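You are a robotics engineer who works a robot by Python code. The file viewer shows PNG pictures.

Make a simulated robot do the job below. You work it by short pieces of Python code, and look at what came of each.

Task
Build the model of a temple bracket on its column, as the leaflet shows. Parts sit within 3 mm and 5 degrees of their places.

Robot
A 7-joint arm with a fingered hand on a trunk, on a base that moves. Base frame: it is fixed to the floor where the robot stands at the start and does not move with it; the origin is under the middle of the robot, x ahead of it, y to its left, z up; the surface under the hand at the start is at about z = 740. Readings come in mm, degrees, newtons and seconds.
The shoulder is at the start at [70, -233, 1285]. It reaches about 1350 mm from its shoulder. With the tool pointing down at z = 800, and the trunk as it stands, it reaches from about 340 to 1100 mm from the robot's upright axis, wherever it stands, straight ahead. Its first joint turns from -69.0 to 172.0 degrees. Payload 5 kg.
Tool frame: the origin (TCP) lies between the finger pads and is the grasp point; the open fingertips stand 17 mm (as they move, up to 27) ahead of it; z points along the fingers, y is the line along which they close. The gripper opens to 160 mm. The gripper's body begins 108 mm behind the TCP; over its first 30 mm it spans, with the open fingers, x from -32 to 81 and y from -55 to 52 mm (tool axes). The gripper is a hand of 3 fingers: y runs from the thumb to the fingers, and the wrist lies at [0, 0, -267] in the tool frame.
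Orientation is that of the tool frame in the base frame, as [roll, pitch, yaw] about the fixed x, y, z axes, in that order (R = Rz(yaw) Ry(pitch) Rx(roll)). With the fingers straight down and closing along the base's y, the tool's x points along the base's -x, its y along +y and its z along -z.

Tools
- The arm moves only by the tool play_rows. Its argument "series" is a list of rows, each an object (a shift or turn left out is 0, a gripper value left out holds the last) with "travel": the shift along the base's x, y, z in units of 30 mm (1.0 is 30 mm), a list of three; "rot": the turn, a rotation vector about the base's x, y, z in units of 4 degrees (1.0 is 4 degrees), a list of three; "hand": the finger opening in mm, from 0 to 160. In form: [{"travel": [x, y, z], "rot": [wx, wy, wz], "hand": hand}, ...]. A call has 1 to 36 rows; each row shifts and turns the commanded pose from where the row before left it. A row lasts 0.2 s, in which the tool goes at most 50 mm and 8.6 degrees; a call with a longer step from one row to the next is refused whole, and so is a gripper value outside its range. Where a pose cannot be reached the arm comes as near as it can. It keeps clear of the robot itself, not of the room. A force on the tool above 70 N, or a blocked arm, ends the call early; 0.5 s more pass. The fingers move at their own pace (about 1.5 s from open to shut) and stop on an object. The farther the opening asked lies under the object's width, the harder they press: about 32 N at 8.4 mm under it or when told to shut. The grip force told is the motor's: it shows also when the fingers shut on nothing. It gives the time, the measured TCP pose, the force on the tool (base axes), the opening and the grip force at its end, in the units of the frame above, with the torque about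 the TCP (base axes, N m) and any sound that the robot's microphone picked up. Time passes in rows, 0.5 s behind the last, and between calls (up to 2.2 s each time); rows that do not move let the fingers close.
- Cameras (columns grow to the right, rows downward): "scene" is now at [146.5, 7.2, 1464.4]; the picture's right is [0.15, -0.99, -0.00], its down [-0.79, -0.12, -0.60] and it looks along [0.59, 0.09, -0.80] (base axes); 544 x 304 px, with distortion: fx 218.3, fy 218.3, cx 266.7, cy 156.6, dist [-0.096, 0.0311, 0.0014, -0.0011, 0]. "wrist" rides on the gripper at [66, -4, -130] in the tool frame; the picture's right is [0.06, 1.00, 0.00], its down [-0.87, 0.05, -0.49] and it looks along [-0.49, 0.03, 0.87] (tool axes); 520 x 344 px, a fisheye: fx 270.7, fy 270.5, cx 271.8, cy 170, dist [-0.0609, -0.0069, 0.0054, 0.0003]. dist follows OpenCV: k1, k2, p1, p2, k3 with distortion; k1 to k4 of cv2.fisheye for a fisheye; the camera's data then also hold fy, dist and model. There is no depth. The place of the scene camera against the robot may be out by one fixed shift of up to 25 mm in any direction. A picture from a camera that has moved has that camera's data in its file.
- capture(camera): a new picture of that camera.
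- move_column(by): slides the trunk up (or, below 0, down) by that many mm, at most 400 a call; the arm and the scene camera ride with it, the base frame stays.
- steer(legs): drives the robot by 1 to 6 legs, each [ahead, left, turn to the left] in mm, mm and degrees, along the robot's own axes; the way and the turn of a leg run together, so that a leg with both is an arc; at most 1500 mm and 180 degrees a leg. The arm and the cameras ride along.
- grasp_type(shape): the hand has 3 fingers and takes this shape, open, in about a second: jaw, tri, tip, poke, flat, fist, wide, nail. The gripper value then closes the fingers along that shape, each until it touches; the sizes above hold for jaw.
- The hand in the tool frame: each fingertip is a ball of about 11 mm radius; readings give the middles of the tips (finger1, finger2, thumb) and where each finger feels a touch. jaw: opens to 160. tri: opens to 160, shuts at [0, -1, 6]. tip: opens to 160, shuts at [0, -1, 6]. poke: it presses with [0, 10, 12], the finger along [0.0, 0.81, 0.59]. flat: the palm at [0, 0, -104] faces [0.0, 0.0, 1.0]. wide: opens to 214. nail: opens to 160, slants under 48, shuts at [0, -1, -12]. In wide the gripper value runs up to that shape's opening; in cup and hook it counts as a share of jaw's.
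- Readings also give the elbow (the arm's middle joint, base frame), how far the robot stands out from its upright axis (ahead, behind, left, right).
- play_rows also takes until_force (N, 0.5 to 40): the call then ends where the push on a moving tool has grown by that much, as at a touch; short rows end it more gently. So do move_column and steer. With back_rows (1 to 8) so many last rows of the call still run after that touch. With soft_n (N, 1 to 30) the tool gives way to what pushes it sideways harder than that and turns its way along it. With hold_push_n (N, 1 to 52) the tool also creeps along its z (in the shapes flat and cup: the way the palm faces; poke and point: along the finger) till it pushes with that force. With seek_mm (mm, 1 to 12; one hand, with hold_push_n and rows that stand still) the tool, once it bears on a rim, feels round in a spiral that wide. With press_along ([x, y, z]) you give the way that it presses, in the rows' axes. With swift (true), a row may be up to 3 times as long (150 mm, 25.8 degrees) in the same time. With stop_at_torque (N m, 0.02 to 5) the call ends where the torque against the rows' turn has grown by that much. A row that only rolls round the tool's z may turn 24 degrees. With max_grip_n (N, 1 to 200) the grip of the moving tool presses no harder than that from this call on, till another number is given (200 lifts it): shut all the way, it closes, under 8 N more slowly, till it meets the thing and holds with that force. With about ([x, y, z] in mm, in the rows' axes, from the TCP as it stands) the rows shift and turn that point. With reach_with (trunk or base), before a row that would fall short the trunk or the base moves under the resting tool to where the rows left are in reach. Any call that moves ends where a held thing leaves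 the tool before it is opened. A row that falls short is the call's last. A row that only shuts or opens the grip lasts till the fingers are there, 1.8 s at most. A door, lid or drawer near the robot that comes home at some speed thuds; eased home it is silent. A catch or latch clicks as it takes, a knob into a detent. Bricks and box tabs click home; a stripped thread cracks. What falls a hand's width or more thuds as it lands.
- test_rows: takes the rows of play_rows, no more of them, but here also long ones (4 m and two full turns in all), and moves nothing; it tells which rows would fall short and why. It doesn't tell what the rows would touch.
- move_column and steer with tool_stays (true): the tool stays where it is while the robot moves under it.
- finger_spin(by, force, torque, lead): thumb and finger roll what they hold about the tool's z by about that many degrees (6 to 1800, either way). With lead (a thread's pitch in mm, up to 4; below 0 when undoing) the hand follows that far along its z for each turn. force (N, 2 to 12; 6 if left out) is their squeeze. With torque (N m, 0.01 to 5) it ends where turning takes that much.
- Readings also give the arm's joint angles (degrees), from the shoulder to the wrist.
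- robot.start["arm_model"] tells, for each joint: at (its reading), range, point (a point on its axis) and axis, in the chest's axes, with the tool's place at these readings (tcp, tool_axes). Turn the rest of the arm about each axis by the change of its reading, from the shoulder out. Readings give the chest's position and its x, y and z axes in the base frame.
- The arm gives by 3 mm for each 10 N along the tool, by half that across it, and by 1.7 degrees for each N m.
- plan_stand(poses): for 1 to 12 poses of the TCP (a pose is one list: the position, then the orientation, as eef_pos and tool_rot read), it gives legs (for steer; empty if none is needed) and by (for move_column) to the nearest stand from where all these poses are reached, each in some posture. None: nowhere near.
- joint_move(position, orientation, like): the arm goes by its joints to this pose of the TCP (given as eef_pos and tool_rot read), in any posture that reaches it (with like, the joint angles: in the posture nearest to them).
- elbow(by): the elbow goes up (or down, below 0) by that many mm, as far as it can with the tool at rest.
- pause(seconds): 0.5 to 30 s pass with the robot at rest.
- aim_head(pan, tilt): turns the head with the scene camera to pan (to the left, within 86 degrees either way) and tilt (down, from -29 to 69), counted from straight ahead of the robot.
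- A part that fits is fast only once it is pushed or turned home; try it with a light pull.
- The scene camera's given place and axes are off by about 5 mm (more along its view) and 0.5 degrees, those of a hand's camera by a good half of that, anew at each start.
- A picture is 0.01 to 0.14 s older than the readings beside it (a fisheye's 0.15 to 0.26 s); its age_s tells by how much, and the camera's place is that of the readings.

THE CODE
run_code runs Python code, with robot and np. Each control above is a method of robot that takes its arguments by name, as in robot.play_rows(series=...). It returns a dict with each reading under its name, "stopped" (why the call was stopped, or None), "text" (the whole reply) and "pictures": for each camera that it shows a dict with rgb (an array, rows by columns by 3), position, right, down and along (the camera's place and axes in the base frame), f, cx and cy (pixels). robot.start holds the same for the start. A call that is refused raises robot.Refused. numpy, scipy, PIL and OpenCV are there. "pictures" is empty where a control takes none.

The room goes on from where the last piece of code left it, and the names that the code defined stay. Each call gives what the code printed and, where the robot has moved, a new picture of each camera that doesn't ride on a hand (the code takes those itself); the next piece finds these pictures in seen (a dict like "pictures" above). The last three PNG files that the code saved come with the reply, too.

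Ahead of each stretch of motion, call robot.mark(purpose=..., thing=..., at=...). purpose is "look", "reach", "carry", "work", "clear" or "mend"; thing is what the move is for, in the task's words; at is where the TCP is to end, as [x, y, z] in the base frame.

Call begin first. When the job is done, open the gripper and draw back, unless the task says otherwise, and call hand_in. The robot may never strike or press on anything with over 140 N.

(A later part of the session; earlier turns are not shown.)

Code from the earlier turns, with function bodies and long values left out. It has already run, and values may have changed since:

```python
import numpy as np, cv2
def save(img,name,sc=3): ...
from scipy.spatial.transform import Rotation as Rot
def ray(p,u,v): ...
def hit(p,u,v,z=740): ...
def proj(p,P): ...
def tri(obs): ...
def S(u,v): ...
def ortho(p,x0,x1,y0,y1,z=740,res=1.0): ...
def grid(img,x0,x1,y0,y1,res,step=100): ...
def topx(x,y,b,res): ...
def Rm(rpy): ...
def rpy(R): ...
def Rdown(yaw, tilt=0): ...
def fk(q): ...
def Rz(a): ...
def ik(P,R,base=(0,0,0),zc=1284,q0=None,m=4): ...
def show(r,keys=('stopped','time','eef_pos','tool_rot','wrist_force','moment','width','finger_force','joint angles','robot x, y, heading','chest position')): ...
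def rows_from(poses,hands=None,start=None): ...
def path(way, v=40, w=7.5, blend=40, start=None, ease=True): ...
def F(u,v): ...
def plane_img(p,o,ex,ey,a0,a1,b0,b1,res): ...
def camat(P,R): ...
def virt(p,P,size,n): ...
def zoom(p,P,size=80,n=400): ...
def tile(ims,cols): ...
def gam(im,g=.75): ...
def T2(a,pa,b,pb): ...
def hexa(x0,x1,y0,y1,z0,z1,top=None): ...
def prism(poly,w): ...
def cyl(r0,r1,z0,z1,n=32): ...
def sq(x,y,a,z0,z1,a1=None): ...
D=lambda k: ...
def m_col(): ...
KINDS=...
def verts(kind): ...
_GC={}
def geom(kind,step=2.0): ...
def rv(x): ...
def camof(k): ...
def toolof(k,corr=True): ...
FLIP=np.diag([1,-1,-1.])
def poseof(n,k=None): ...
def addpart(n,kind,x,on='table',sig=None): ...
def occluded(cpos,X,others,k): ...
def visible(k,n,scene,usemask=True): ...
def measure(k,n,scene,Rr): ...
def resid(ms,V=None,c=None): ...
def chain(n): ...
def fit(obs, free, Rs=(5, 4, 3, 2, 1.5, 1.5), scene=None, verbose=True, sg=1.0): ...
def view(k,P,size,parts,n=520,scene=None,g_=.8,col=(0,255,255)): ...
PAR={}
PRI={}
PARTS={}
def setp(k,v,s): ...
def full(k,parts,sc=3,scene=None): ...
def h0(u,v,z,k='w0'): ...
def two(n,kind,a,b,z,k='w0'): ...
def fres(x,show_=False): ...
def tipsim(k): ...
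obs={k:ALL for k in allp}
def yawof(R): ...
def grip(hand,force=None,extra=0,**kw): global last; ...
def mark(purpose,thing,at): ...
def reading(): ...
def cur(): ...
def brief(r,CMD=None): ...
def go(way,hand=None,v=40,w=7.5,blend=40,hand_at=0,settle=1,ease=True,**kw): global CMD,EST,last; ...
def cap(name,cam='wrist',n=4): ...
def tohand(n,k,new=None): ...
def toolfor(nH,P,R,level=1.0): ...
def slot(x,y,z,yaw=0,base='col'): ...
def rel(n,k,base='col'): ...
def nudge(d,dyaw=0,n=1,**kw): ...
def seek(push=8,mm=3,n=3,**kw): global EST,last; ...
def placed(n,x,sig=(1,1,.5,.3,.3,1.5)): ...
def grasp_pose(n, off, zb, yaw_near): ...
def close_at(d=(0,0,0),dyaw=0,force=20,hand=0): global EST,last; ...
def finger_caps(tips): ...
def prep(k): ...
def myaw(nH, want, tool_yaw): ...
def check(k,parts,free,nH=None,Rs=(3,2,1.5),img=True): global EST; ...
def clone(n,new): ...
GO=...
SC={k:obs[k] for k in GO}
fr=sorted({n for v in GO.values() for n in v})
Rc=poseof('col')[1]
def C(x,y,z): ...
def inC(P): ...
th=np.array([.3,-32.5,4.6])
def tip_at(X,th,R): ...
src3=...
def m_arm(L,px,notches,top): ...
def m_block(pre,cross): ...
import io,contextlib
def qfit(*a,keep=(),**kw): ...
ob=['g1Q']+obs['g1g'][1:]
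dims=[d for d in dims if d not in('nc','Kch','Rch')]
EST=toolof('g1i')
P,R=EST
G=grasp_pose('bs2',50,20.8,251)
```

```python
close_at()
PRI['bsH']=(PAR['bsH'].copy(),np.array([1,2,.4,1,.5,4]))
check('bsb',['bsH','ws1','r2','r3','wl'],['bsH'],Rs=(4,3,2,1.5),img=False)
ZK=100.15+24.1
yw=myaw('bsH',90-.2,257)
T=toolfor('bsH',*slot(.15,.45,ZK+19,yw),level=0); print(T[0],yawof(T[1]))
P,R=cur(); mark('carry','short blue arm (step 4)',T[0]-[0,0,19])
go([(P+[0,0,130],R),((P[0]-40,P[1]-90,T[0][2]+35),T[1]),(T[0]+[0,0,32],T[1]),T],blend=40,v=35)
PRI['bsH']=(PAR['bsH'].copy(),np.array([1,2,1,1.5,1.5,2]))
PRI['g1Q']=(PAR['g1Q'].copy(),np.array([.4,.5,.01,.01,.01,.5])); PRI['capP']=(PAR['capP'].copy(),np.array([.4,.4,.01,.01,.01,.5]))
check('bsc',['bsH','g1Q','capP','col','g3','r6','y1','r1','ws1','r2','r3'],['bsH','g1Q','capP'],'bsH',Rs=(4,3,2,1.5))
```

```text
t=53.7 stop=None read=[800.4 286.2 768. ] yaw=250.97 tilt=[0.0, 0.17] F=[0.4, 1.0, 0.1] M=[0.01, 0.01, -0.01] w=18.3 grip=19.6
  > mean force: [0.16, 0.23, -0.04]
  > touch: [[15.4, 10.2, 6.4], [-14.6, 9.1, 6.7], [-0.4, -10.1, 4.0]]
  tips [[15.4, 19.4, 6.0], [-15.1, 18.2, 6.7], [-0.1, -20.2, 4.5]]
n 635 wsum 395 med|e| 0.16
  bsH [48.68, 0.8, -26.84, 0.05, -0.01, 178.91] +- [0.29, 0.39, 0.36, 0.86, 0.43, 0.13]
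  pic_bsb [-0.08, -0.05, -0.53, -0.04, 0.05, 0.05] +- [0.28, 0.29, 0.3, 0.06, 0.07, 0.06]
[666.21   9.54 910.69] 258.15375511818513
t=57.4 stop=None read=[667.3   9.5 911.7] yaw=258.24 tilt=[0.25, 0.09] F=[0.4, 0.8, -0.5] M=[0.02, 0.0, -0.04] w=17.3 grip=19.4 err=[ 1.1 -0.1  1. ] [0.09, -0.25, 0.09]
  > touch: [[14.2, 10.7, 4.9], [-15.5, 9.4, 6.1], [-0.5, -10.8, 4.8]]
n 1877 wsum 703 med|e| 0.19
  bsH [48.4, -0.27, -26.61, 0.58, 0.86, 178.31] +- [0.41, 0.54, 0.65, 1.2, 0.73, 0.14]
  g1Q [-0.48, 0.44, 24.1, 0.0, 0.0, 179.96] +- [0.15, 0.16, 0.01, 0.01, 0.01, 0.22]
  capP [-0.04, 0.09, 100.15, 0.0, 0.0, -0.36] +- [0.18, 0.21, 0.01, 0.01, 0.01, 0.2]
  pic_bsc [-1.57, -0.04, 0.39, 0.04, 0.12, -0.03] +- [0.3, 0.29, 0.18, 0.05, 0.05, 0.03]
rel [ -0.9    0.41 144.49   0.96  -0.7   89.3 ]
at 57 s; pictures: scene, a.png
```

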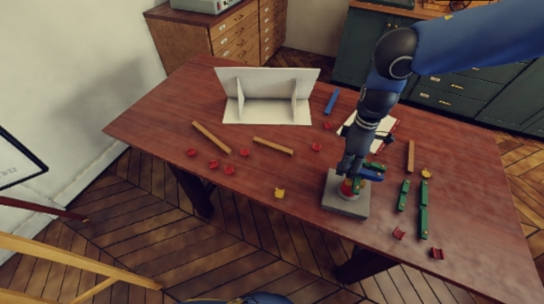

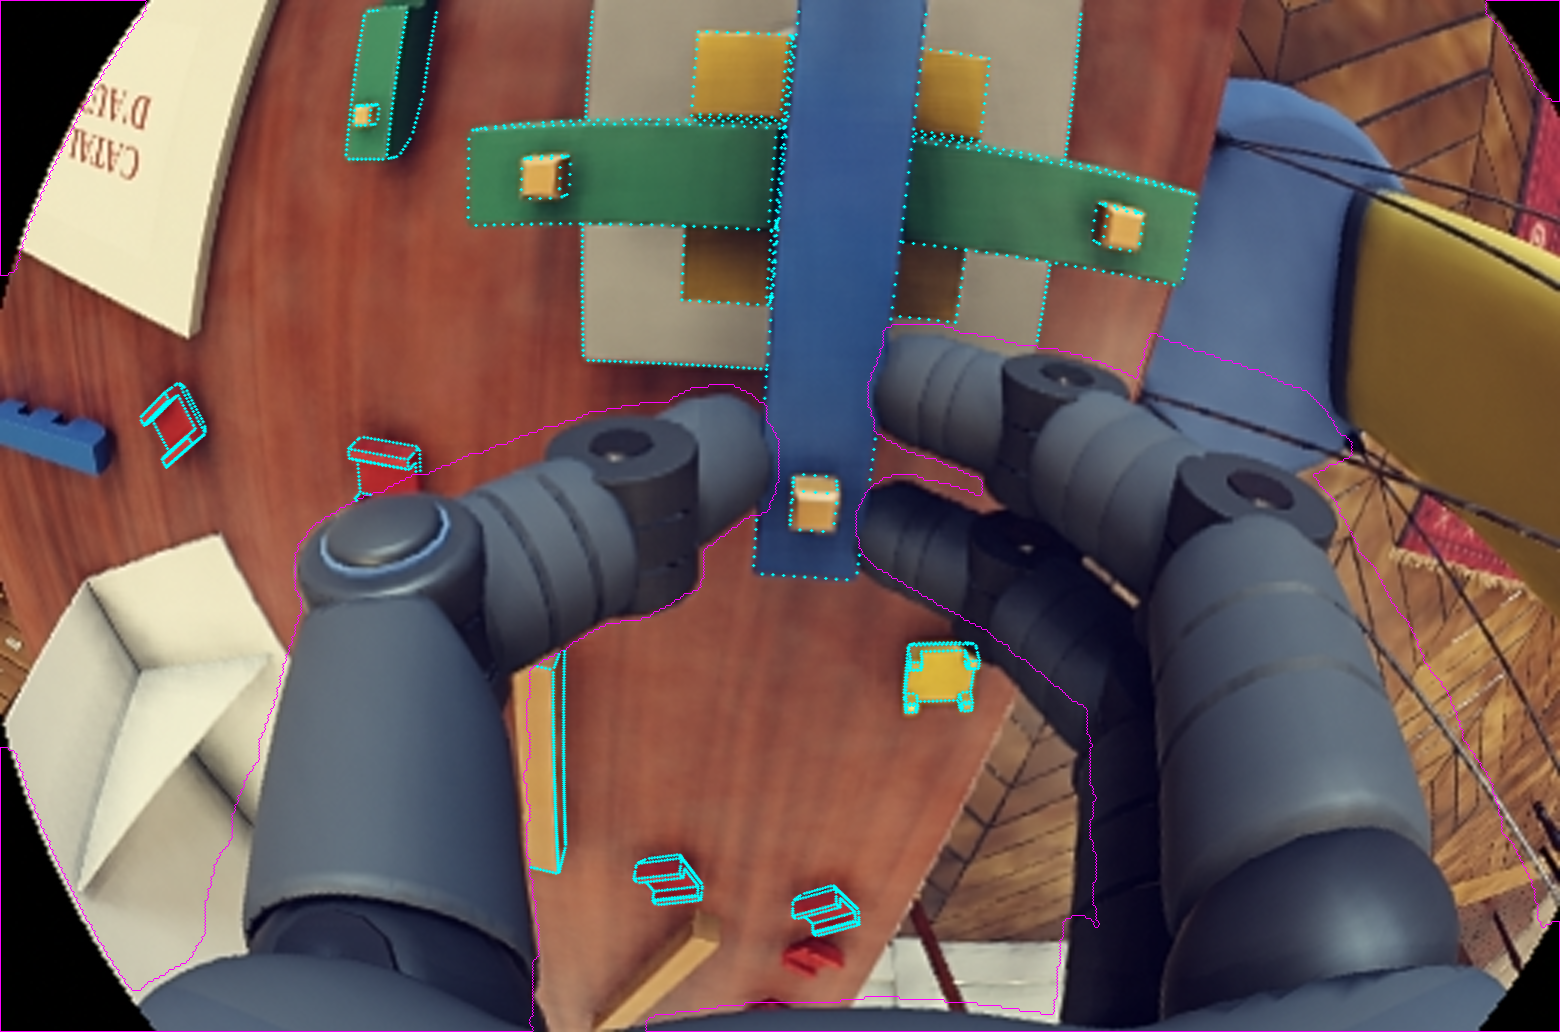

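```python
T1=toolfor('bsH',*slot(-.25,.45,ZK+16,89.7),level=.3); T2_=toolfor('bsH',*slot(-.25,.45,ZK-1,89.7),level=.3)
go([T1,T2_],v=3.5,blend=0.1,ease=False,settle=1,until_force=4)
PRI['bsH']=(PAR['bsH'].copy(),np.array([1,2,1,1.5,1.5,2]))
check('bsd',obs['bsc'],['bsH','g1Q','capP'],'bsH',Rs=(4,3,2,1.5))
```

```text
t=59.4 stop=stopped in row 7: the force on the tool changed by as much as was asked; the commanded pose now lies on the row's line, as far along as the tool got read=[667.5  11.  893.7] yaw=258.78 tilt=[-0.38, -0.45] F=[-0.1, 0.4, 2.0] M=[0.0, 0.05, 0.03] w=16.8 grip=20.2 err=[1.  1.7 3.5] [-0.23, 0.16, 0.12]
  > touch: [[16.0, 11.4, 7.6], [-14.5, 8.9, 6.5], [-0.2, -9.9, 3.9]]
  > stopped in row 7: the force on the tool changed by as much as was asked; the commanded pose now lies on the row's line, as far along as the tool got
n 1917 wsum 749 med|e| 0.18
  bsH [48.43, 0.36, -26.63, 1.66, 0.85, 178.33] +- [0.39, 0.13, 0.62, 0.34, 0.69, 0.12]
  g1Q [-0.35, 0.48, 24.1, 0.0, 0.0, 179.95] +- [0.14, 0.15, 0.01, 0.01, 0.01, 0.21]
  capP [0.14, 0.32, 100.15, 0.0, 0.0, 0.16] +- [0.18, 0.21, 0.01, 0.01, 0.01, 0.2]
  pic_bsd [-1.19, -2.08, -0.01, 0.0, 0.09, -0.02] +- [0.28, 0.28, 0.16, 0.05, 0.05, 0.03]
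rel [  0.1    0.7  126.81   0.32  -1.28  89.82]
at 59 s; pictures: scene, a.png
```

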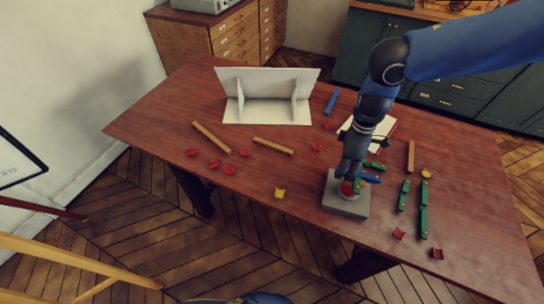

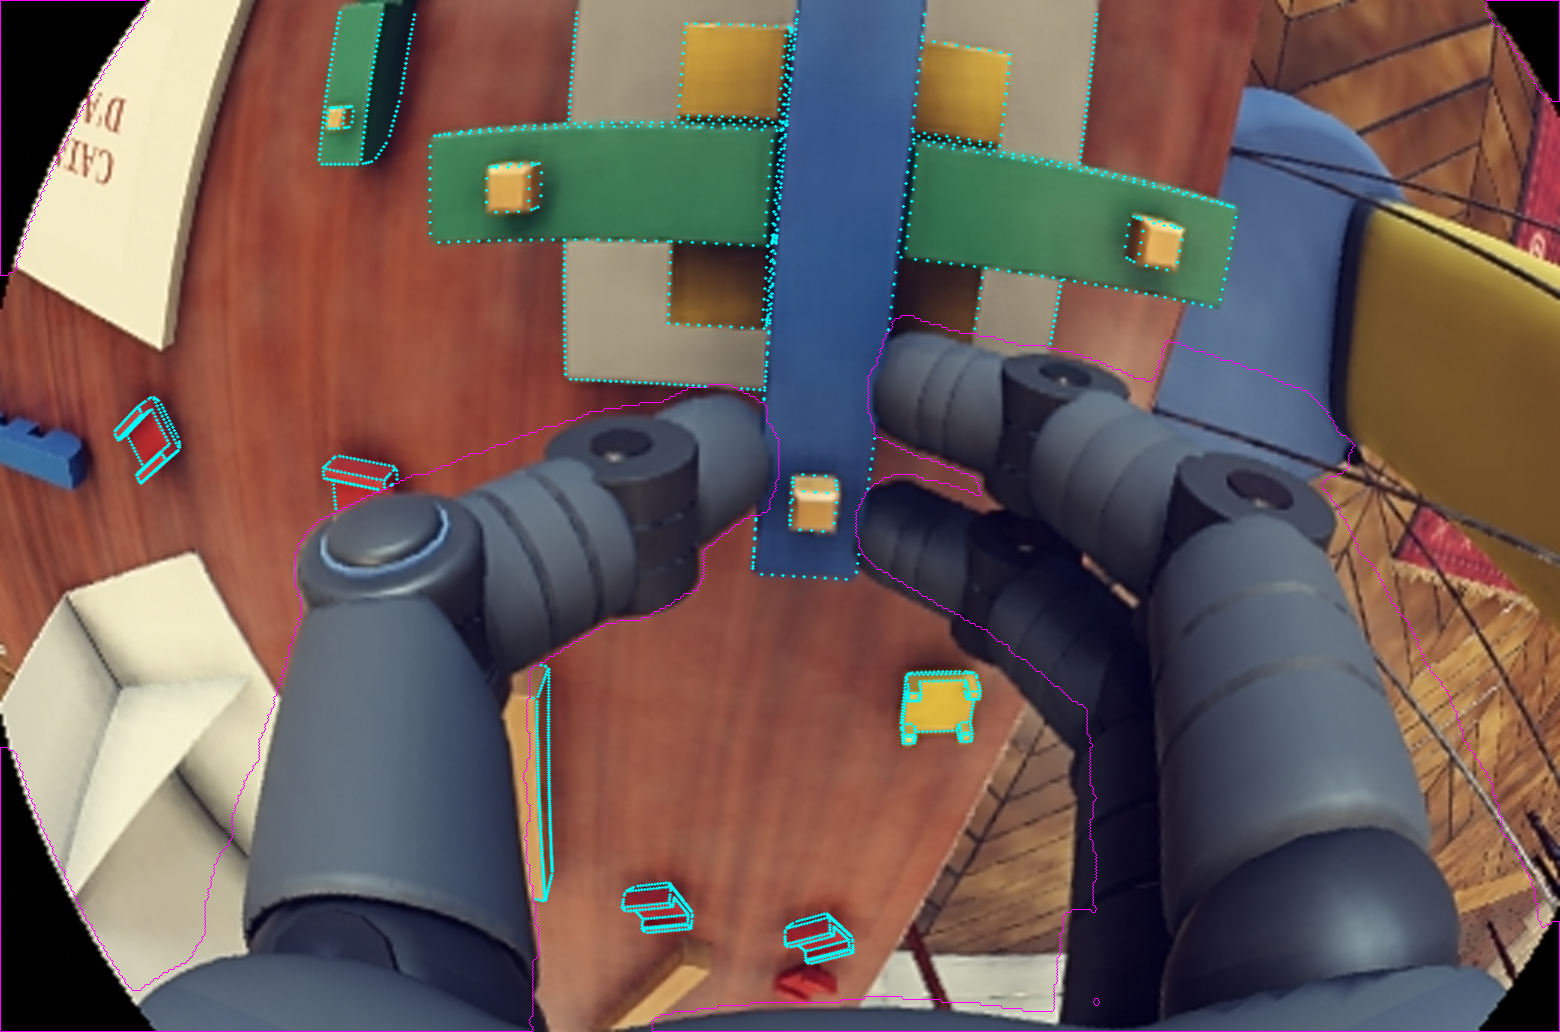

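```python
mark('clear','short blue arm (step 4)',EST[0]+[0,0,50])
grip(36)
addpart('bsP','bs',[0,.5,24.1,0,0,89.9],'capP',[1,1,3,1,1,1])
check('bse',['bsP']+obs['bsc'][1:],['bsP','g1Q','capP'],Rs=(4,3,2,1.5))
```

```text
t=60.9 stop=None read=[667.7  10.8 892.9] yaw=258.82 tilt=[-0.27, -0.42] F=[-0.3, 0.3, 0.4] M=[-0.03, -0.02, 0.0] w=38.4 grip=0.0
  > mean force: [0.25, -0.13, 1.24]
  tips [[14.6, 33.4, 5.7], [-14.7, 28.9, 7.5], [-0.1, -29.7, 5.0]]
n 1941 wsum 783 med|e| 0.18
  bsP [0.04, 0.72, 23.66, 0.34, -0.16, 89.93] +- [0.38, 0.46, 0.78, 0.63, 0.82, 0.22]
  g1Q [-0.04, 0.29, 24.1, 0.0, 0.0, 180.1] +- [0.14, 0.14, 0.01, 0.01, 0.01, 0.21]
  capP [0.19, 0.37, 100.15, 0.0, 0.0, 0.59] +- [0.18, 0.2, 0.01, 0.01, 0.01, 0.19]
  pic_bse [-1.17, -1.66, 0.14, -0.1, 0.24, -0.08] +- [0.28, 0.26, 0.16, 0.04, 0.05, 0.03]
at 61 s; pictures: scene, a.png
```

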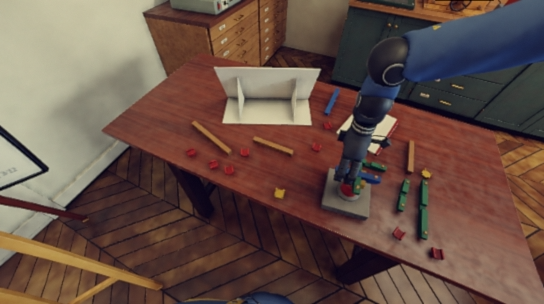

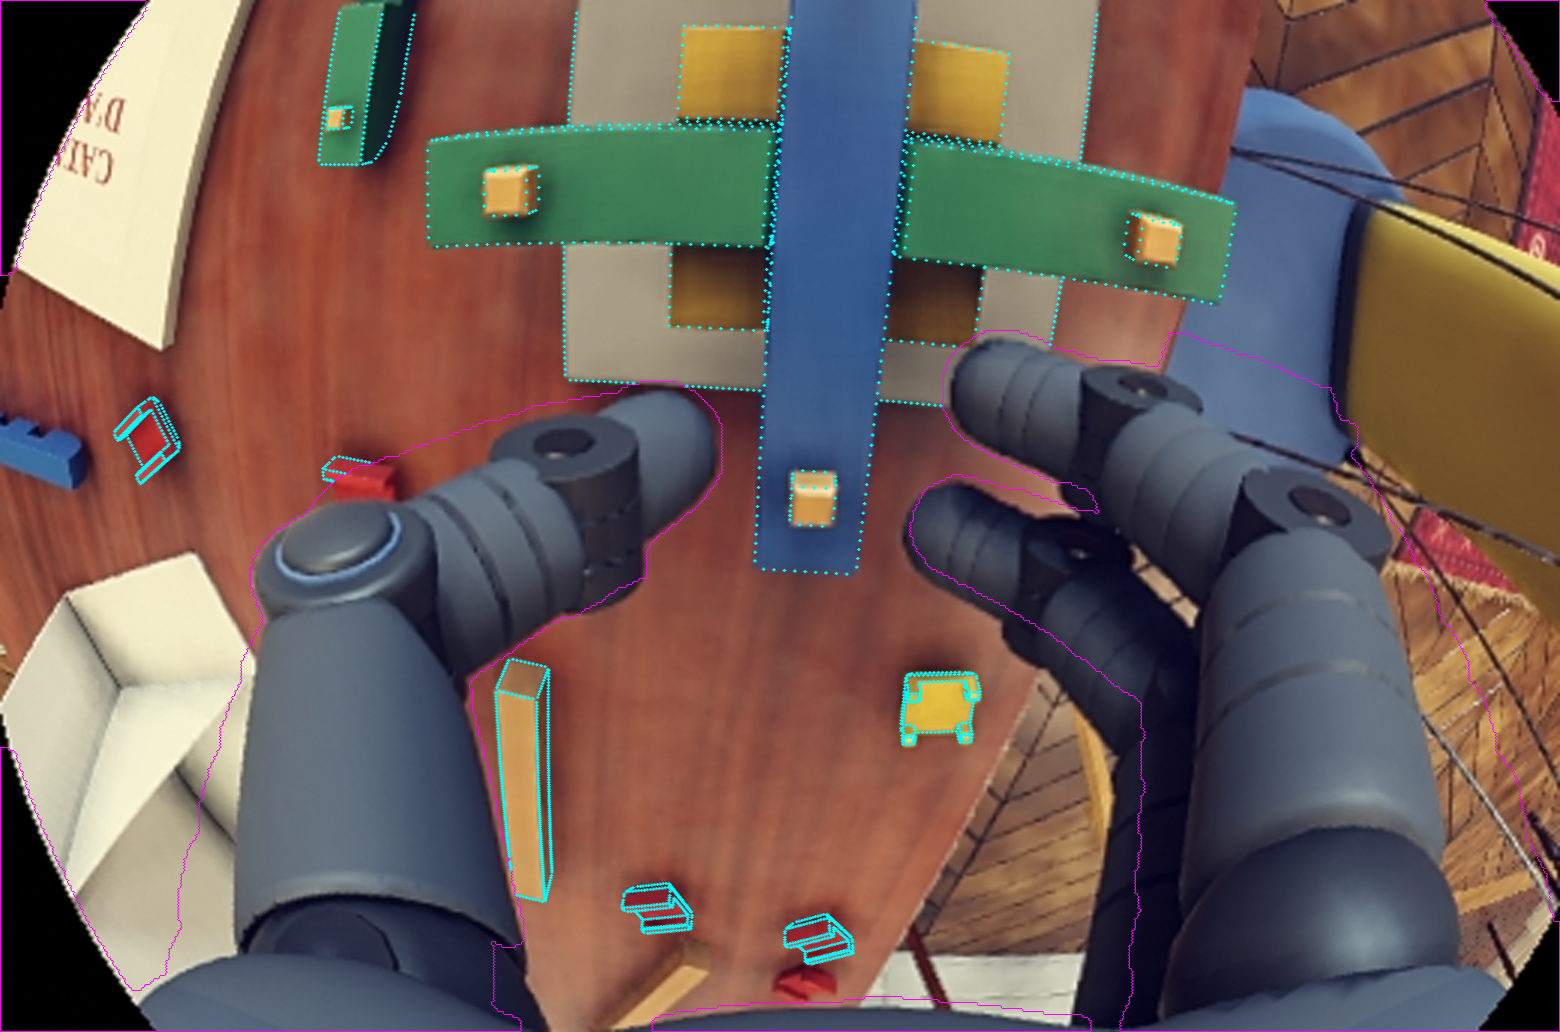

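```python
def approach(n,off,zb,yaw,thing,hand,via=(),up=45,hand_at=3,hover=45,parts=(),k=None):
    P,R=cur(); G=grasp_pose(n,off,zb,yaw); mark('reach',thing,G[0]); print('grasp',G[0],yawof(G[1]))
    go([(P+[0,0,up],R)]+list(via)+[(G[0]+[0,0,hover],G[1]),G],hand=hand,hand_at=hand_at,blend=30)
    k=k or n+'a'; cap(k); ps_=[n]+list(parts); obs[k]=ps_
    PRI['pic_'+k]=(PRI['pic_'+k][0],np.array([1.3,1.3,1,.08,.08,.08]))
    fit({k:ps_},[n,'pic_'+k],Rs=(6,4,3,2,1.5)); 
    global EST
    EST=toolof(k); tohand(n,k); save(full(k,ps_),'a.png',1)
approach('r1',0,16,165,'red block (step 5)',44,via=[((780,50,935),Rdown(205)),((862,62,875),Rdown(165))],parts=['r6','bl','ws1','g3'])
```

```text
grasp [869.61  62.6  762.21] 160.5324274596594
t=65.1 stop=None read=[872.4  64.5 762.3] yaw=160.42 tilt=[0.04, -0.02] F=[0.7, -0.3, 0.5] M=[0.02, 0.0, -0.03] w=44.0 grip=0.0 err=[2.8 1.9 0.1] [-0.02, -0.04, -0.12]
n 852 wsum 376 med|e| 0.21
  r1 [869.31, 62.73, 0.0, 0.0, 0.0, -19.26] +- [0.16, 0.17, 0.01, 0.01, 0.01, 0.47]
  pic_r1a [-0.67, -0.54, -1.06, -0.05, 0.01, -0.09] +- [0.16, 0.27, 0.18, 0.07, 0.06, 0.03]
in hand [   1.51    1.58  -20.53   -0.06    0.   -179.6 ]
at 65 s; pictures: scene, a.png
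```

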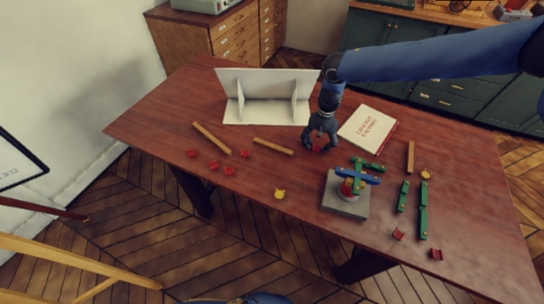

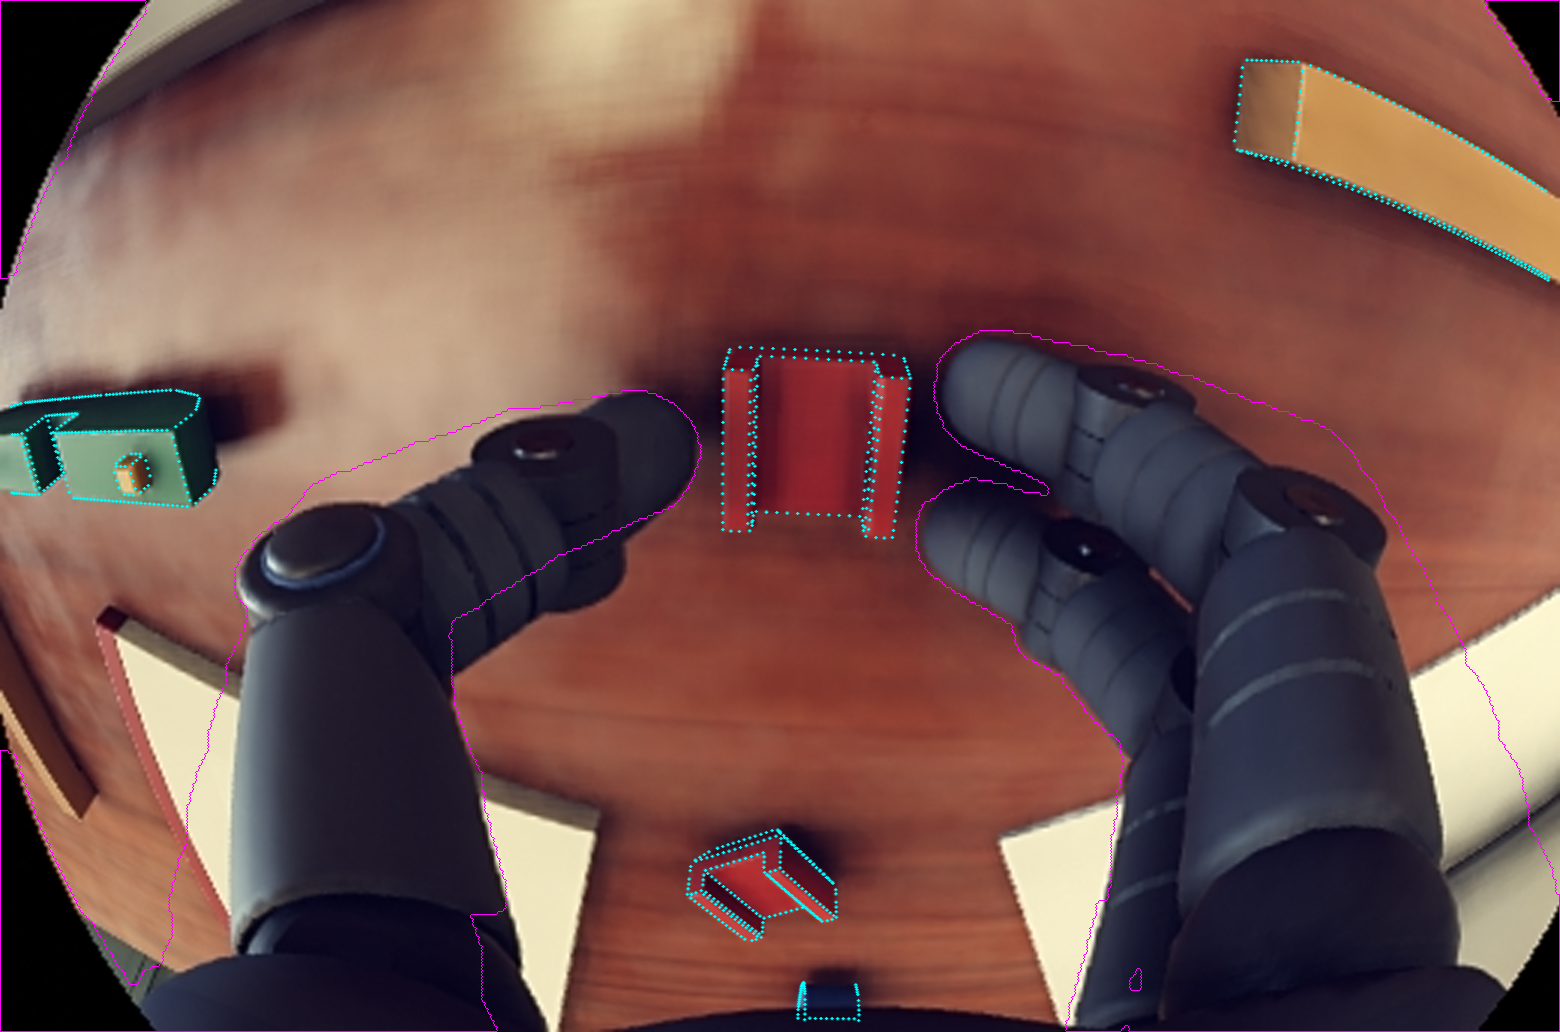

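```python
def take(n,off=0,dz=0,force=16,parts=(),tol=.8):
    nH=n+'H'; x=PAR[nH]; B=EST[1]@FLIP; e=np.array([x[0]-off,x[1]-.3,dz])
    if np.linalg.norm(e)<tol: e*=0
    close_at(B@e,force=force); x[:3]-=e
    PRI[nH]=(x.copy(),np.array([1.5,2,.7,2,2,4]))
    check(n+'b',[nH]+list(parts),[nH],Rs=(4,3,2,1.5),img=False)
    save(np.hstack([view(n+'b',nH,70,[nH],600),gam(zoom(camof(n+'b'),EST[0]-[0,0,10],70,600)[0],.6)]),'b.png',1)
take('r1',parts=['r6','bl','ws1','g3'])
```

```text
t=66.6 stop=None read=[869.5  64.6 761.7] yaw=160.41 tilt=[0.06, -0.04] F=[0.6, 0.6, -0.2] M=[-0.02, 0.03, 0.01] w=29.1 grip=16.3
  > touch: [[14.8, 14.7, 5.9], [-15.6, 14.9, 6.4], [0.6, -16.6, 4.3]]
  tips [[14.1, 24.3, 5.5], [-15.1, 23.0, 5.7], [0.5, -25.9, 4.0]]
n 823 wsum 348 med|e| 0.17
  r1H [-0.2, 1.94, -20.29, -0.46, -0.02, -180.1] +- [0.43, 0.47, 0.57, 1.5, 1.09, 0.68]
  pic_r1b [1.01, -1.25, -0.64, -0.02, 0.03, -0.06] +- [0.15, 0.26, 0.17, 0.06, 0.06, 0.03]
at 67 s; pictures: scene, b.png
```

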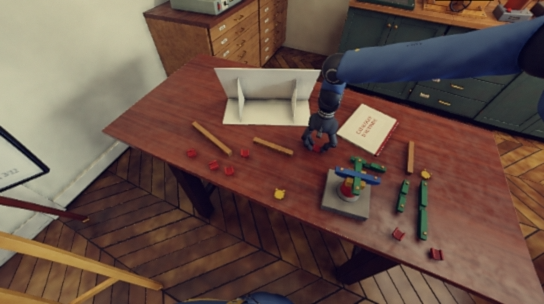

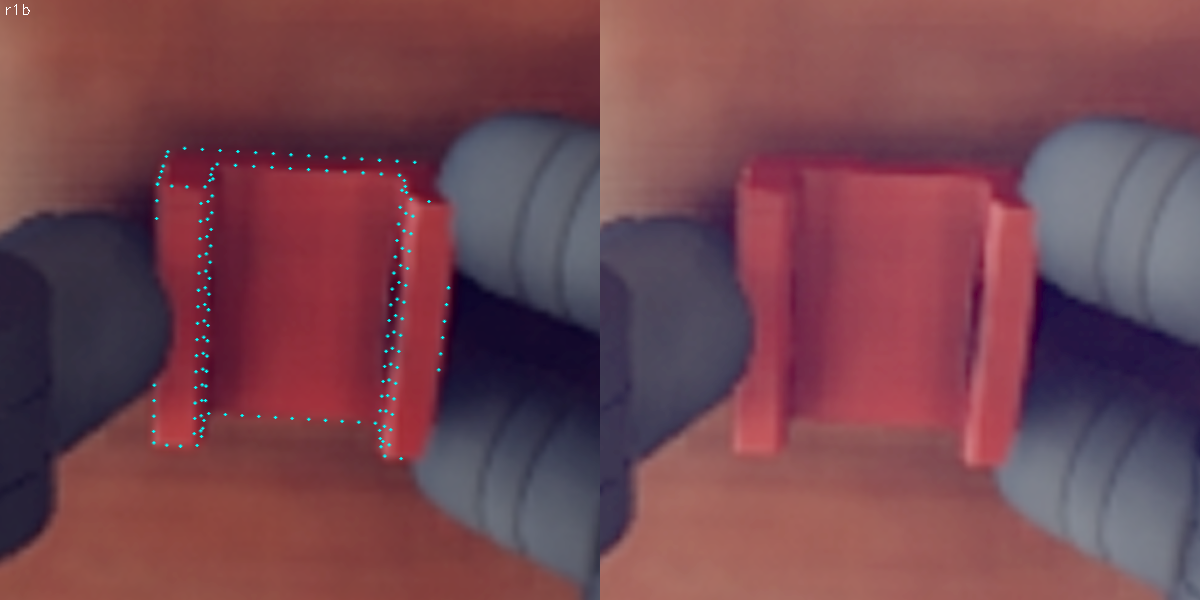

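```python
setp('Kch',1.0,.01); setp('Rch',1.0,.01)
def seat(nH,base,x,y,z,yaw=0,tool_yaw=167):
    P,R=poseof(base); per=90 if PARTS[nH]['kind'] in('yel','cap') else 180
    yb=yawof(R); want=tool_yaw+PAR[nH][5]; a=yb+yaw; a+=per*np.round((want-a)/per)
    return P+R@np.array([x,y,z],float),Rz(a)
def relto(nH,k,S_):
    P,R=poseof(nH,k); Ps,Rs_=S_; r=Rs_.T@R; yaw=np.degrees(np.arctan2(r[1,0],r[0,0]))
    return np.r_[Rc.T@(P-Ps),np.degrees(Rot.from_matrix(R@Rz(-yawof(R))).as_rotvec())[:2],yaw]
def tight(n,s): PRI[n]=(PAR[n].copy(),np.array(s,float))
PAR['bsP'][2:5]=[24.1,0,0]
ASM=['capP','g1Q','bsP']; TABLE=['col','g2','g3','gl','y1','y2','ws1','ws2','r2','r3','r4','r5','r6','bl','wl']
CNT=[0]
def look(nH,sf,free=(),Rs=(3,2,1.5,1.5),zoomsize=130,hs=(.7,1.5,.7,1.5,1.5,2),fs=(.6,.6,.01,.01,.01,.7)):
    # picture; fit the camera, the held part and the named built parts; report the held part against its seat
    global EST
    CNT[0]+=1; k=f'p{CNT[0]}'; cap(k); parts=([nH] if nH else [])+ASM+TABLE; obs[k]=parts
    if nH: tight(nH,hs)
    for n in free:
        if fs is not None: tight(n,fs)
    PRI['pic_'+k]=(PRI['pic_'+k][0],np.array([1.2,1.2,1,.08,.08,.08]))
    fit({k:parts},['pic_'+k],Rs=(4,2.5),verbose=False)
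    qfit({k:parts},([nH] if nH else [])+list(free)+['pic_'+k],Rs=Rs,keep=[nH]+list(free)); EST=toolof(k)
    if nH and sf: print(k,'held vs seat',relto(nH,k,sf()))
    c=EST[0]+EST[1]@[15,0,20]
    save(np.hstack([view(k,c,zoomsize,([nH] if nH else [])+ASM,700),gam(zoom(camof(k),c,zoomsize,700)[0],.7)]),'b.png',1); return k
def carry(nH,sf,h,thing,zsafe,level=.5,via=(),lift=None):
    Ps,Rs_=sf(); T=toolfor(nH,Ps+[0,0,h],Rs_,level); P,R=cur(); mark('carry',thing,T[0]-[0,0,h]); print('hover',T[0],yawof(T[1]))
    z=max(zsafe,T[0][2]+25)
    go([((P[0],P[1],lift or z-15),R)]+list(via)+[((T[0][0],T[0][1],z),T[1]),T],blend=35,v=35)
def lower(nH,sf,hs,level=.5,force=1.8,v=3,d=(0,0,0)):
    Ps,Rs_=sf(); return go([toolfor(nH,Ps+[0,0,h]+Rc@np.array(d,float),Rs_,level) for h in hs],v=v,blend=.1,ease=False,settle=1,until_force=force)
sf=lambda: seat('r1H','g1Q',-D('px'),0,D('h'))
carry('r1H',sf,10,'red block (step 5)',945)
look('r1H',sf,['g1Q','capP','bsP'])
```

```text
hover [710.17 -47.32 920.85] 168.0598812435033
t=69.8 stop=None read=[708.6 -47.  923.1] yaw=168.25 tilt=[0.01, -0.52] F=[0.4, 0.3, -0.3] M=[0.0, 0.0, 0.01] w=29.4 grip=16.0 err=[-1.5  0.3  2.2] [-0.29, -0.04, 0.19]
  > touch: [[14.5, 14.5, 5.3], [-15.2, 15.1, 5.9], [0.1, -16.9, 4.3]]
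n 3060 wsum 1110 med|e| 0.17
  r1H [-0.28, 1.57, -20.4, -0.37, -0.42, -180.11] +- [0.33, 0.39, 0.54, 1.23, 1.0, 0.65]
  g1Q [-0.4, 0.27, 24.1, 0.0, 0.0, 180.17] +- [0.26, 0.15, 0.01, 0.01, 0.01, 0.3]
  capP [0.62, 0.49, 100.15, 0.0, 0.0, 0.51] +- [0.21, 0.19, 0.01, 0.01, 0.01, 0.22]
  bsP [0.21, 0.51, 24.1, 0.0, 0.0, 89.99] +- [0.15, 0.18, 0.01, 0.01, 0.01, 0.23]
p1 held vs seat [-1.1  -0.14 12.41 -0.06  0.33  0.16]
at 70 s; pictures: scene, b.png
```

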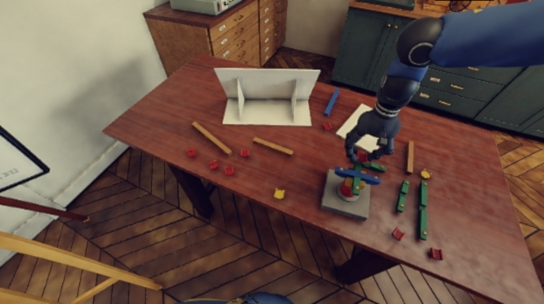

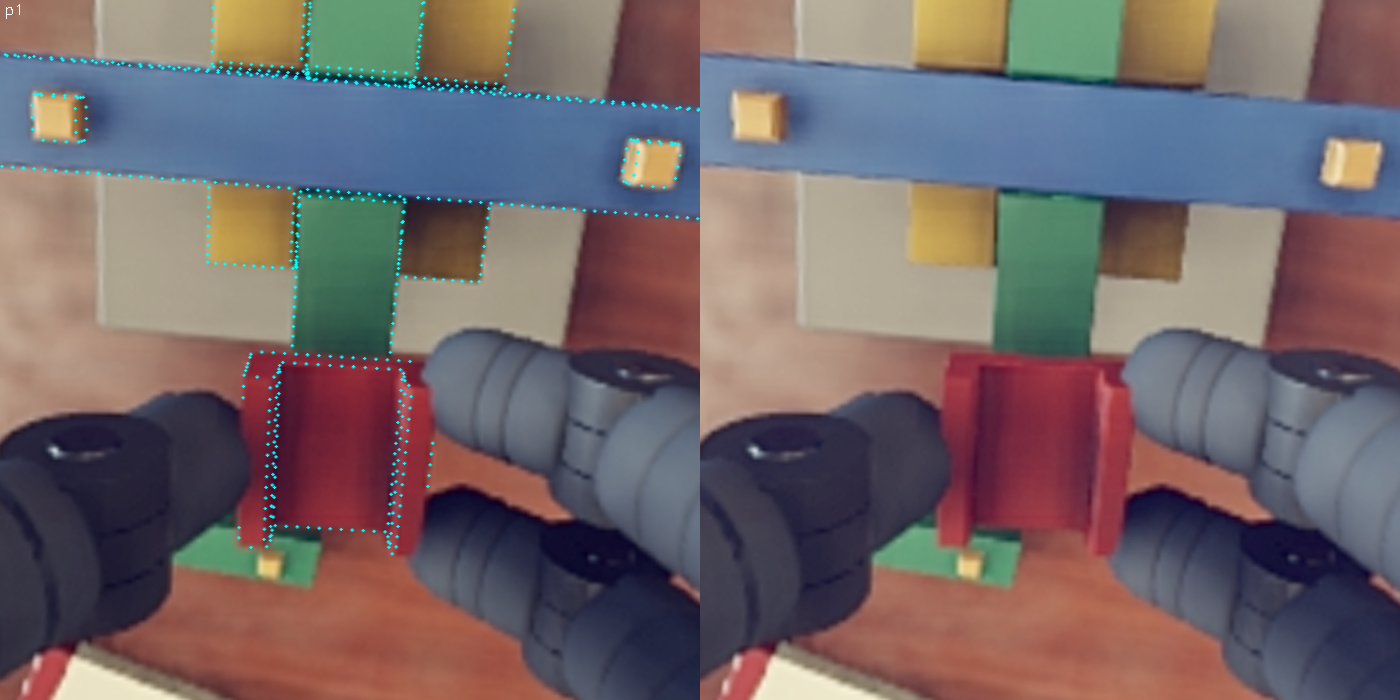

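```python
lower('r1H',sf,[8.2])
look('r1H',sf,['g1Q','capP','bsP'])
```

```text
t=70.6 stop=None read=[710.6 -47.6 917.9] yaw=167.70 tilt=[0.36, 0.11] F=[0.4, 0.1, 0.7] M=[0.02, -0.05, 0.01] w=29.4 grip=15.8 err=[ 0.5 -0.  -1.3] [0.34, -0.19, -0.35]
  > touch: [[15.8, 15.2, 6.4], [-15.0, 15.3, 5.9], [0.9, -17.3, 4.0]]
n 3045 wsum 1117 med|e| 0.26
  r1H [-0.26, 1.61, -20.47, -0.35, -0.55, -180.26] +- [0.33, 0.4, 0.54, 1.23, 0.97, 0.68]
  g1Q [-0.61, 0.23, 24.1, 0.0, 0.0, 180.19] +- [0.25, 0.15, 0.01, 0.01, 0.01, 0.29]
  capP [0.28, -0.12, 100.15, 0.0, 0.0, 0.5] +- [0.21, 0.2, 0.01, 0.01, 0.01, 0.21]
  bsP [0.09, 0.57, 24.1, 0.0, 0.0, 90.0] +- [0.15, 0.17, 0.01, 0.01, 0.01, 0.23]
p2 held vs seat [-0.41 -0.6   8.8   0.15  0.37 -0.1 ]
at 71 s; pictures: scene, b.png
```

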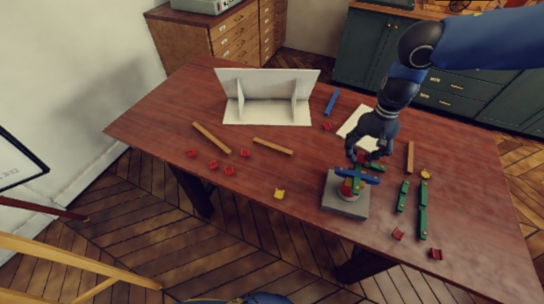

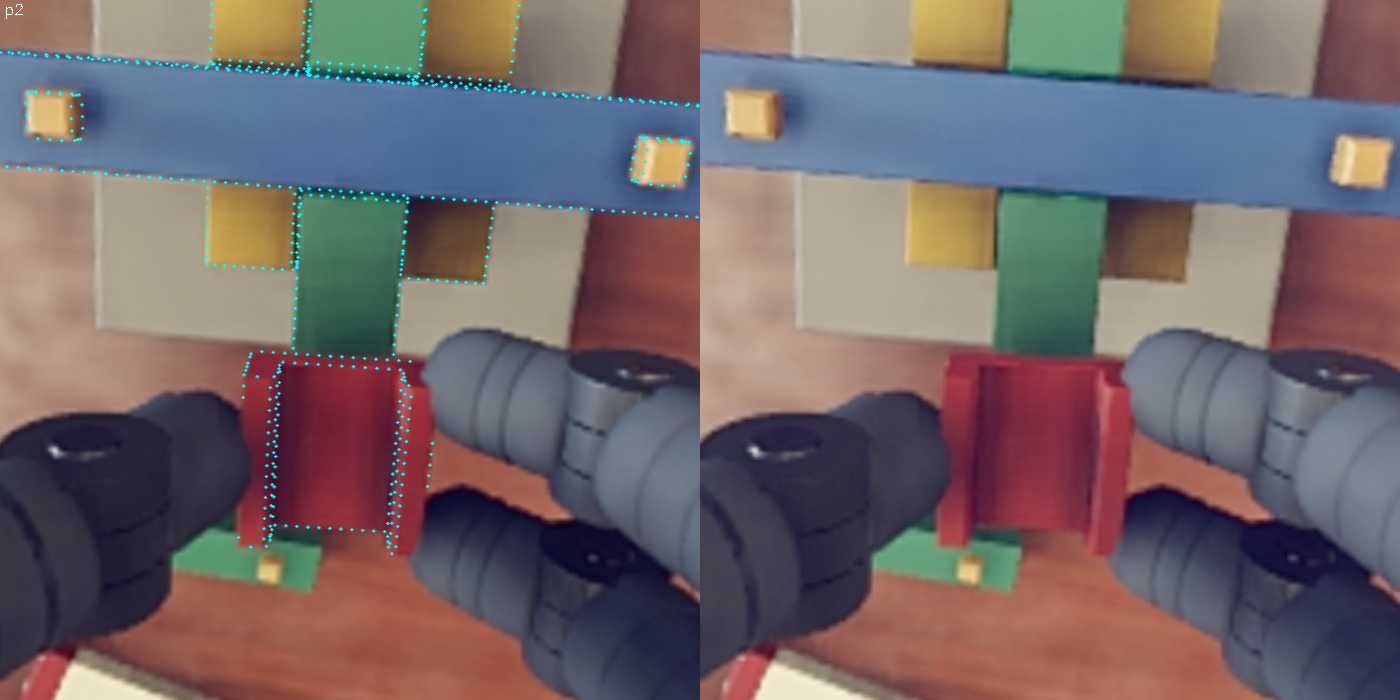

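```python
last=robot.pause(seconds=.5); brief(last)
look('r1H',sf,['g1Q','capP','bsP'])
for k in ('p1','p2','p3'): print(k,toolof(k)[0],np.degrees(toolof(k)[1][:2,2]),yawof(toolof(k)[1]))
```

```text
t=71.1 stop=None read=[710.7 -47.4 918.1] yaw=167.70 tilt=[0.36, 0.11] F=[0.2, -0.1, 0.2] M=[0.0, 0.03, 0.03] w=29.4 grip=16.3
  > mean force: [-0.24, -0.13, -0.07]
  > touch: [[15.5, 14.8, 6.9], [-14.2, 14.5, 5.9], [-0.3, -17.1, 3.8]]
n 3114 wsum 1196 med|e| 0.23
  r1H [-0.31, 1.59, -20.49, -0.4, -0.61, -180.13] +- [0.33, 0.39, 0.54, 1.22, 0.97, 0.65]
  g1Q [-0.74, 0.31, 24.1, 0.0, 0.0, 180.1] +- [0.23, 0.15, 0.01, 0.01, 0.01, 0.3]
  capP [0.84, 0.65, 100.15, 0.0, 0.0, 0.63] +- [0.21, 0.19, 0.01, 0.01, 0.01, 0.21]
  bsP [0.14, 0.54, 24.1, 0.0, 0.0, 89.98] +- [0.15, 0.17, 0.01, 0.01, 0.01, 0.22]
p3 held vs seat [ 0.91  0.21  7.34  0.52  0.27 -0.37]
p1 [708.98 -47.4  923.37] [-0.   -0.51] 168.22112633401946
p2 [708.88 -48.55 919.84] [ 0.1  -0.31] 168.11660356654767
p3 [710.86 -47.4  918.4 ] [0.24 0.  ] 167.754904355673
at 71 s; pictures: scene, b.png
```

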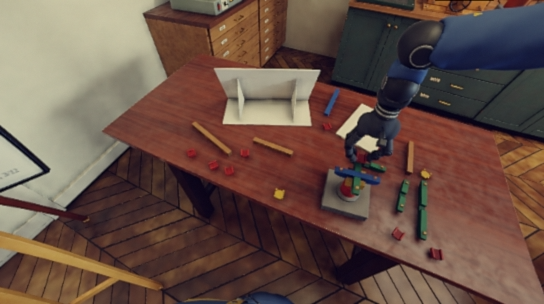

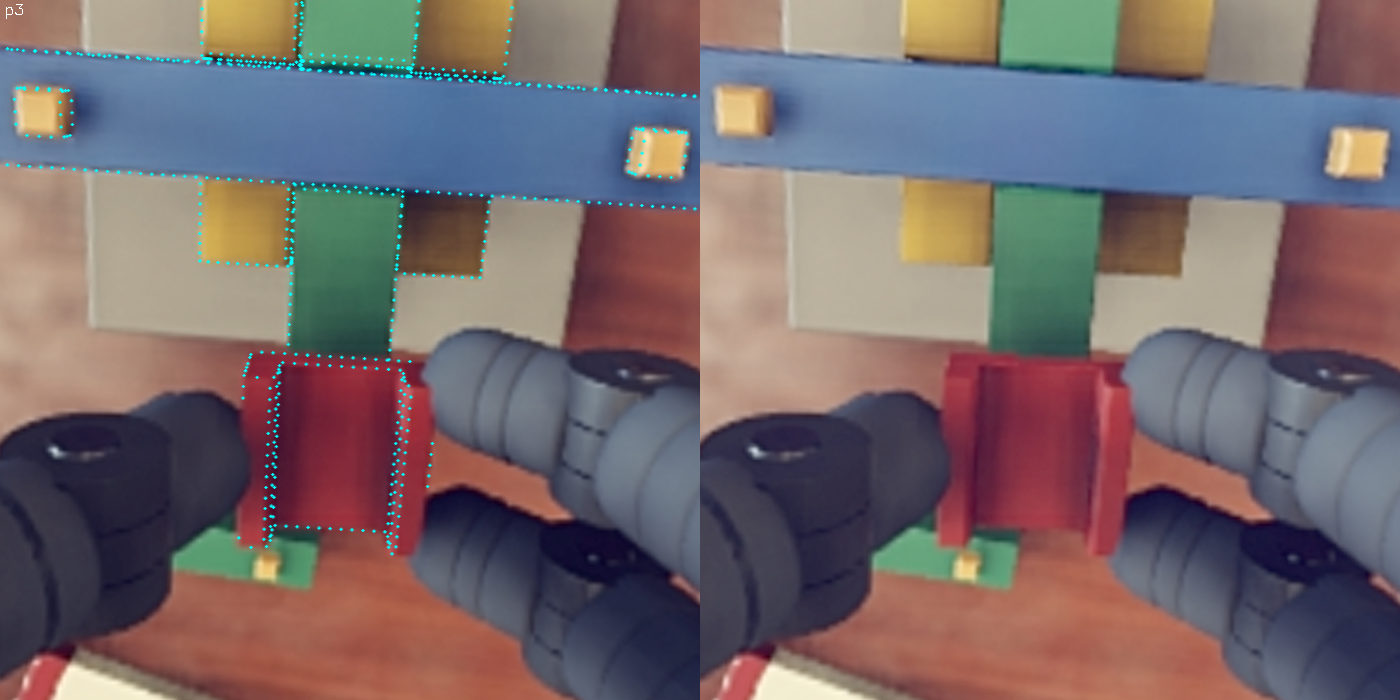

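```python
_go=go
def go(way,settle=4,**kw): return _go(way,settle=settle,**kw)
def aim(nH,sf,h,level=.5,d=(0,0,0),rtol=.6):
    Ps,Rs_=sf(); Pt=Ps+[0,0,h]+Rc@np.array(d,float); T=toolfor(nH,Pt,Rs_,level); R0=cur()[1]
    w=np.degrees(Rot.from_matrix(T[1]@R0.T).as_rotvec())
    if np.linalg.norm(w[:2])<rtol: w[:2]=0
    if abs(w[2])<rtol*.6: w[2]=0
    R=rv(w)@R0; return Pt-R@FLIP@PAR[nH][:3],R
def lower(nH,sf,hs,level=.5,force=1.8,v=3,d=(0,0,0),rtol=.6,settle=4):
    return go([aim(nH,sf,h,level,d,rtol) for h in hs],v=v,blend=.1,ease=False,settle=settle,until_force=force)
lower('r1H',sf,[7.3,3.5],v=1.5)
look('r1H',sf,['g1Q','capP','bsP'],fs=(.4,.4,.5,1,1,.5))
```

```text
t=72.8 stop=None read=[709.8 -48.2 913.9] yaw=168.20 tilt=[0.35, -0.35] F=[0.0, -0.5, -0.1] M=[0.01, 0.05, 0.0] w=29.4 grip=16.3 err=[-0.1 -0.8 -0.7] [-0.35, -0.11, 0.07]
  > mean force: [0.26, -0.05, 0.09]
  > touch: [[15.5, 16.0, 6.5], [-14.6, 16.1, 6.5], [-0.1, -16.6, 3.9]]
n 3076 wsum 1203 med|e| 0.17
  r1H [-0.27, 1.59, -20.44, -0.35, -0.32, -180.24] +- [0.34, 0.41, 0.55, 1.24, 1.0, 0.72]
  g1Q [-0.79, 0.32, 24.0, -0.07, -0.07, 179.87] +- [0.31, 0.31, 0.47, 0.73, 0.76, 0.26]
  capP [0.7, 0.61, 99.9, 0.42, -0.48, 0.43] +- [0.28, 0.28, 0.32, 0.51, 0.5, 0.18]
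  bsP [0.07, 0.5, 24.04, 0.27, -0.28, 90.13] +- [0.17, 0.16, 0.35, 0.66, 0.54, 0.19]
p4 held vs seat [ 0.34 -0.02  2.66  0.06 -0.09  0.38]
at 73 s; pictures: scene, b.png
```

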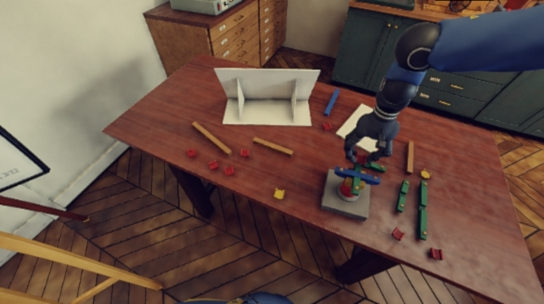

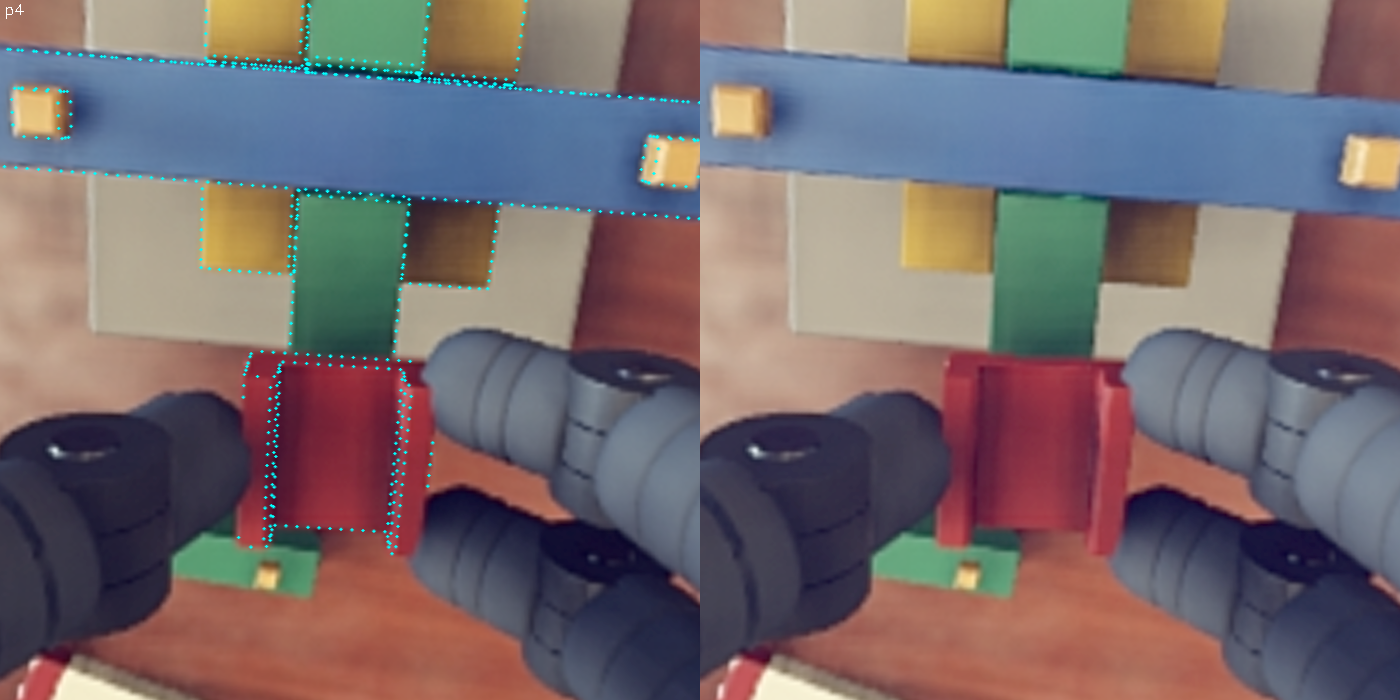

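```python
for n,z in (('capP',100.15),('g1Q',24.1),('bsP',24.1)): PAR[n][2:5]=[z,0,0]
def release(dz,hand,thing):
    global last,EST
    rows=[]
    if dz>.3:
        last=robot.play_rows(series=[{'travel':[0,0,-dz/30]}],until_force=1.8); brief(last); EST=(EST[0]-[0,0,dz],EST[1])
    mark('clear',thing,EST[0]+[0,0,45]); grip(hand)
def built(nH,name,base,x,y,z,k):
    P,R=poseof(nH,k); yaw=(yawof(R)-yawof(poseof(base)[1]))%360
    addpart(name,PARTS[nH]['kind'],[x,y,z,0,0,yaw],base,[1,1,1.5,2,2,3]); ASM.append(name)
built('r1H','R1','g1Q',-D('px'),0,D('h'),'p4')
release(2.2,46,'red block (step 5)')
look(None,None,['R1'],fs=None)
```

```text
t=73.4 stop=None read=[709.7 -48.2 911.2] yaw=168.20 tilt=[0.32, -0.32] F=[1.1, -0.4, 0.7] M=[0.06, -0.02, 0.02] w=29.4 grip=16.1
  > touch: [[15.2, 15.4, 5.6], [-14.7, 15.2, 6.5], [0.1, -16.4, 4.9]]
t=74.6 stop=None read=[709.6 -48.2 911.2] yaw=168.20 tilt=[0.32, -0.32] F=[0.1, -0.6, -0.5] M=[-0.03, 0.02, 0.0] w=45.8 grip=0.0
  > mean force: [-0.08, -0.02, 0.11]
  tips [[15.5, 32.3, 5.8], [-15.4, 34.1, 5.7], [-0.7, -35.1, 4.5]]
n 2954 wsum 1132 med|e| 0.18
  R1 [-54.27, 0.34, 25.82, -0.05, -0.11, 179.88] +- [0.4, 0.42, 0.66, 1.33, 0.99, 0.57]
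at 75 s; pictures: scene, b.png
```

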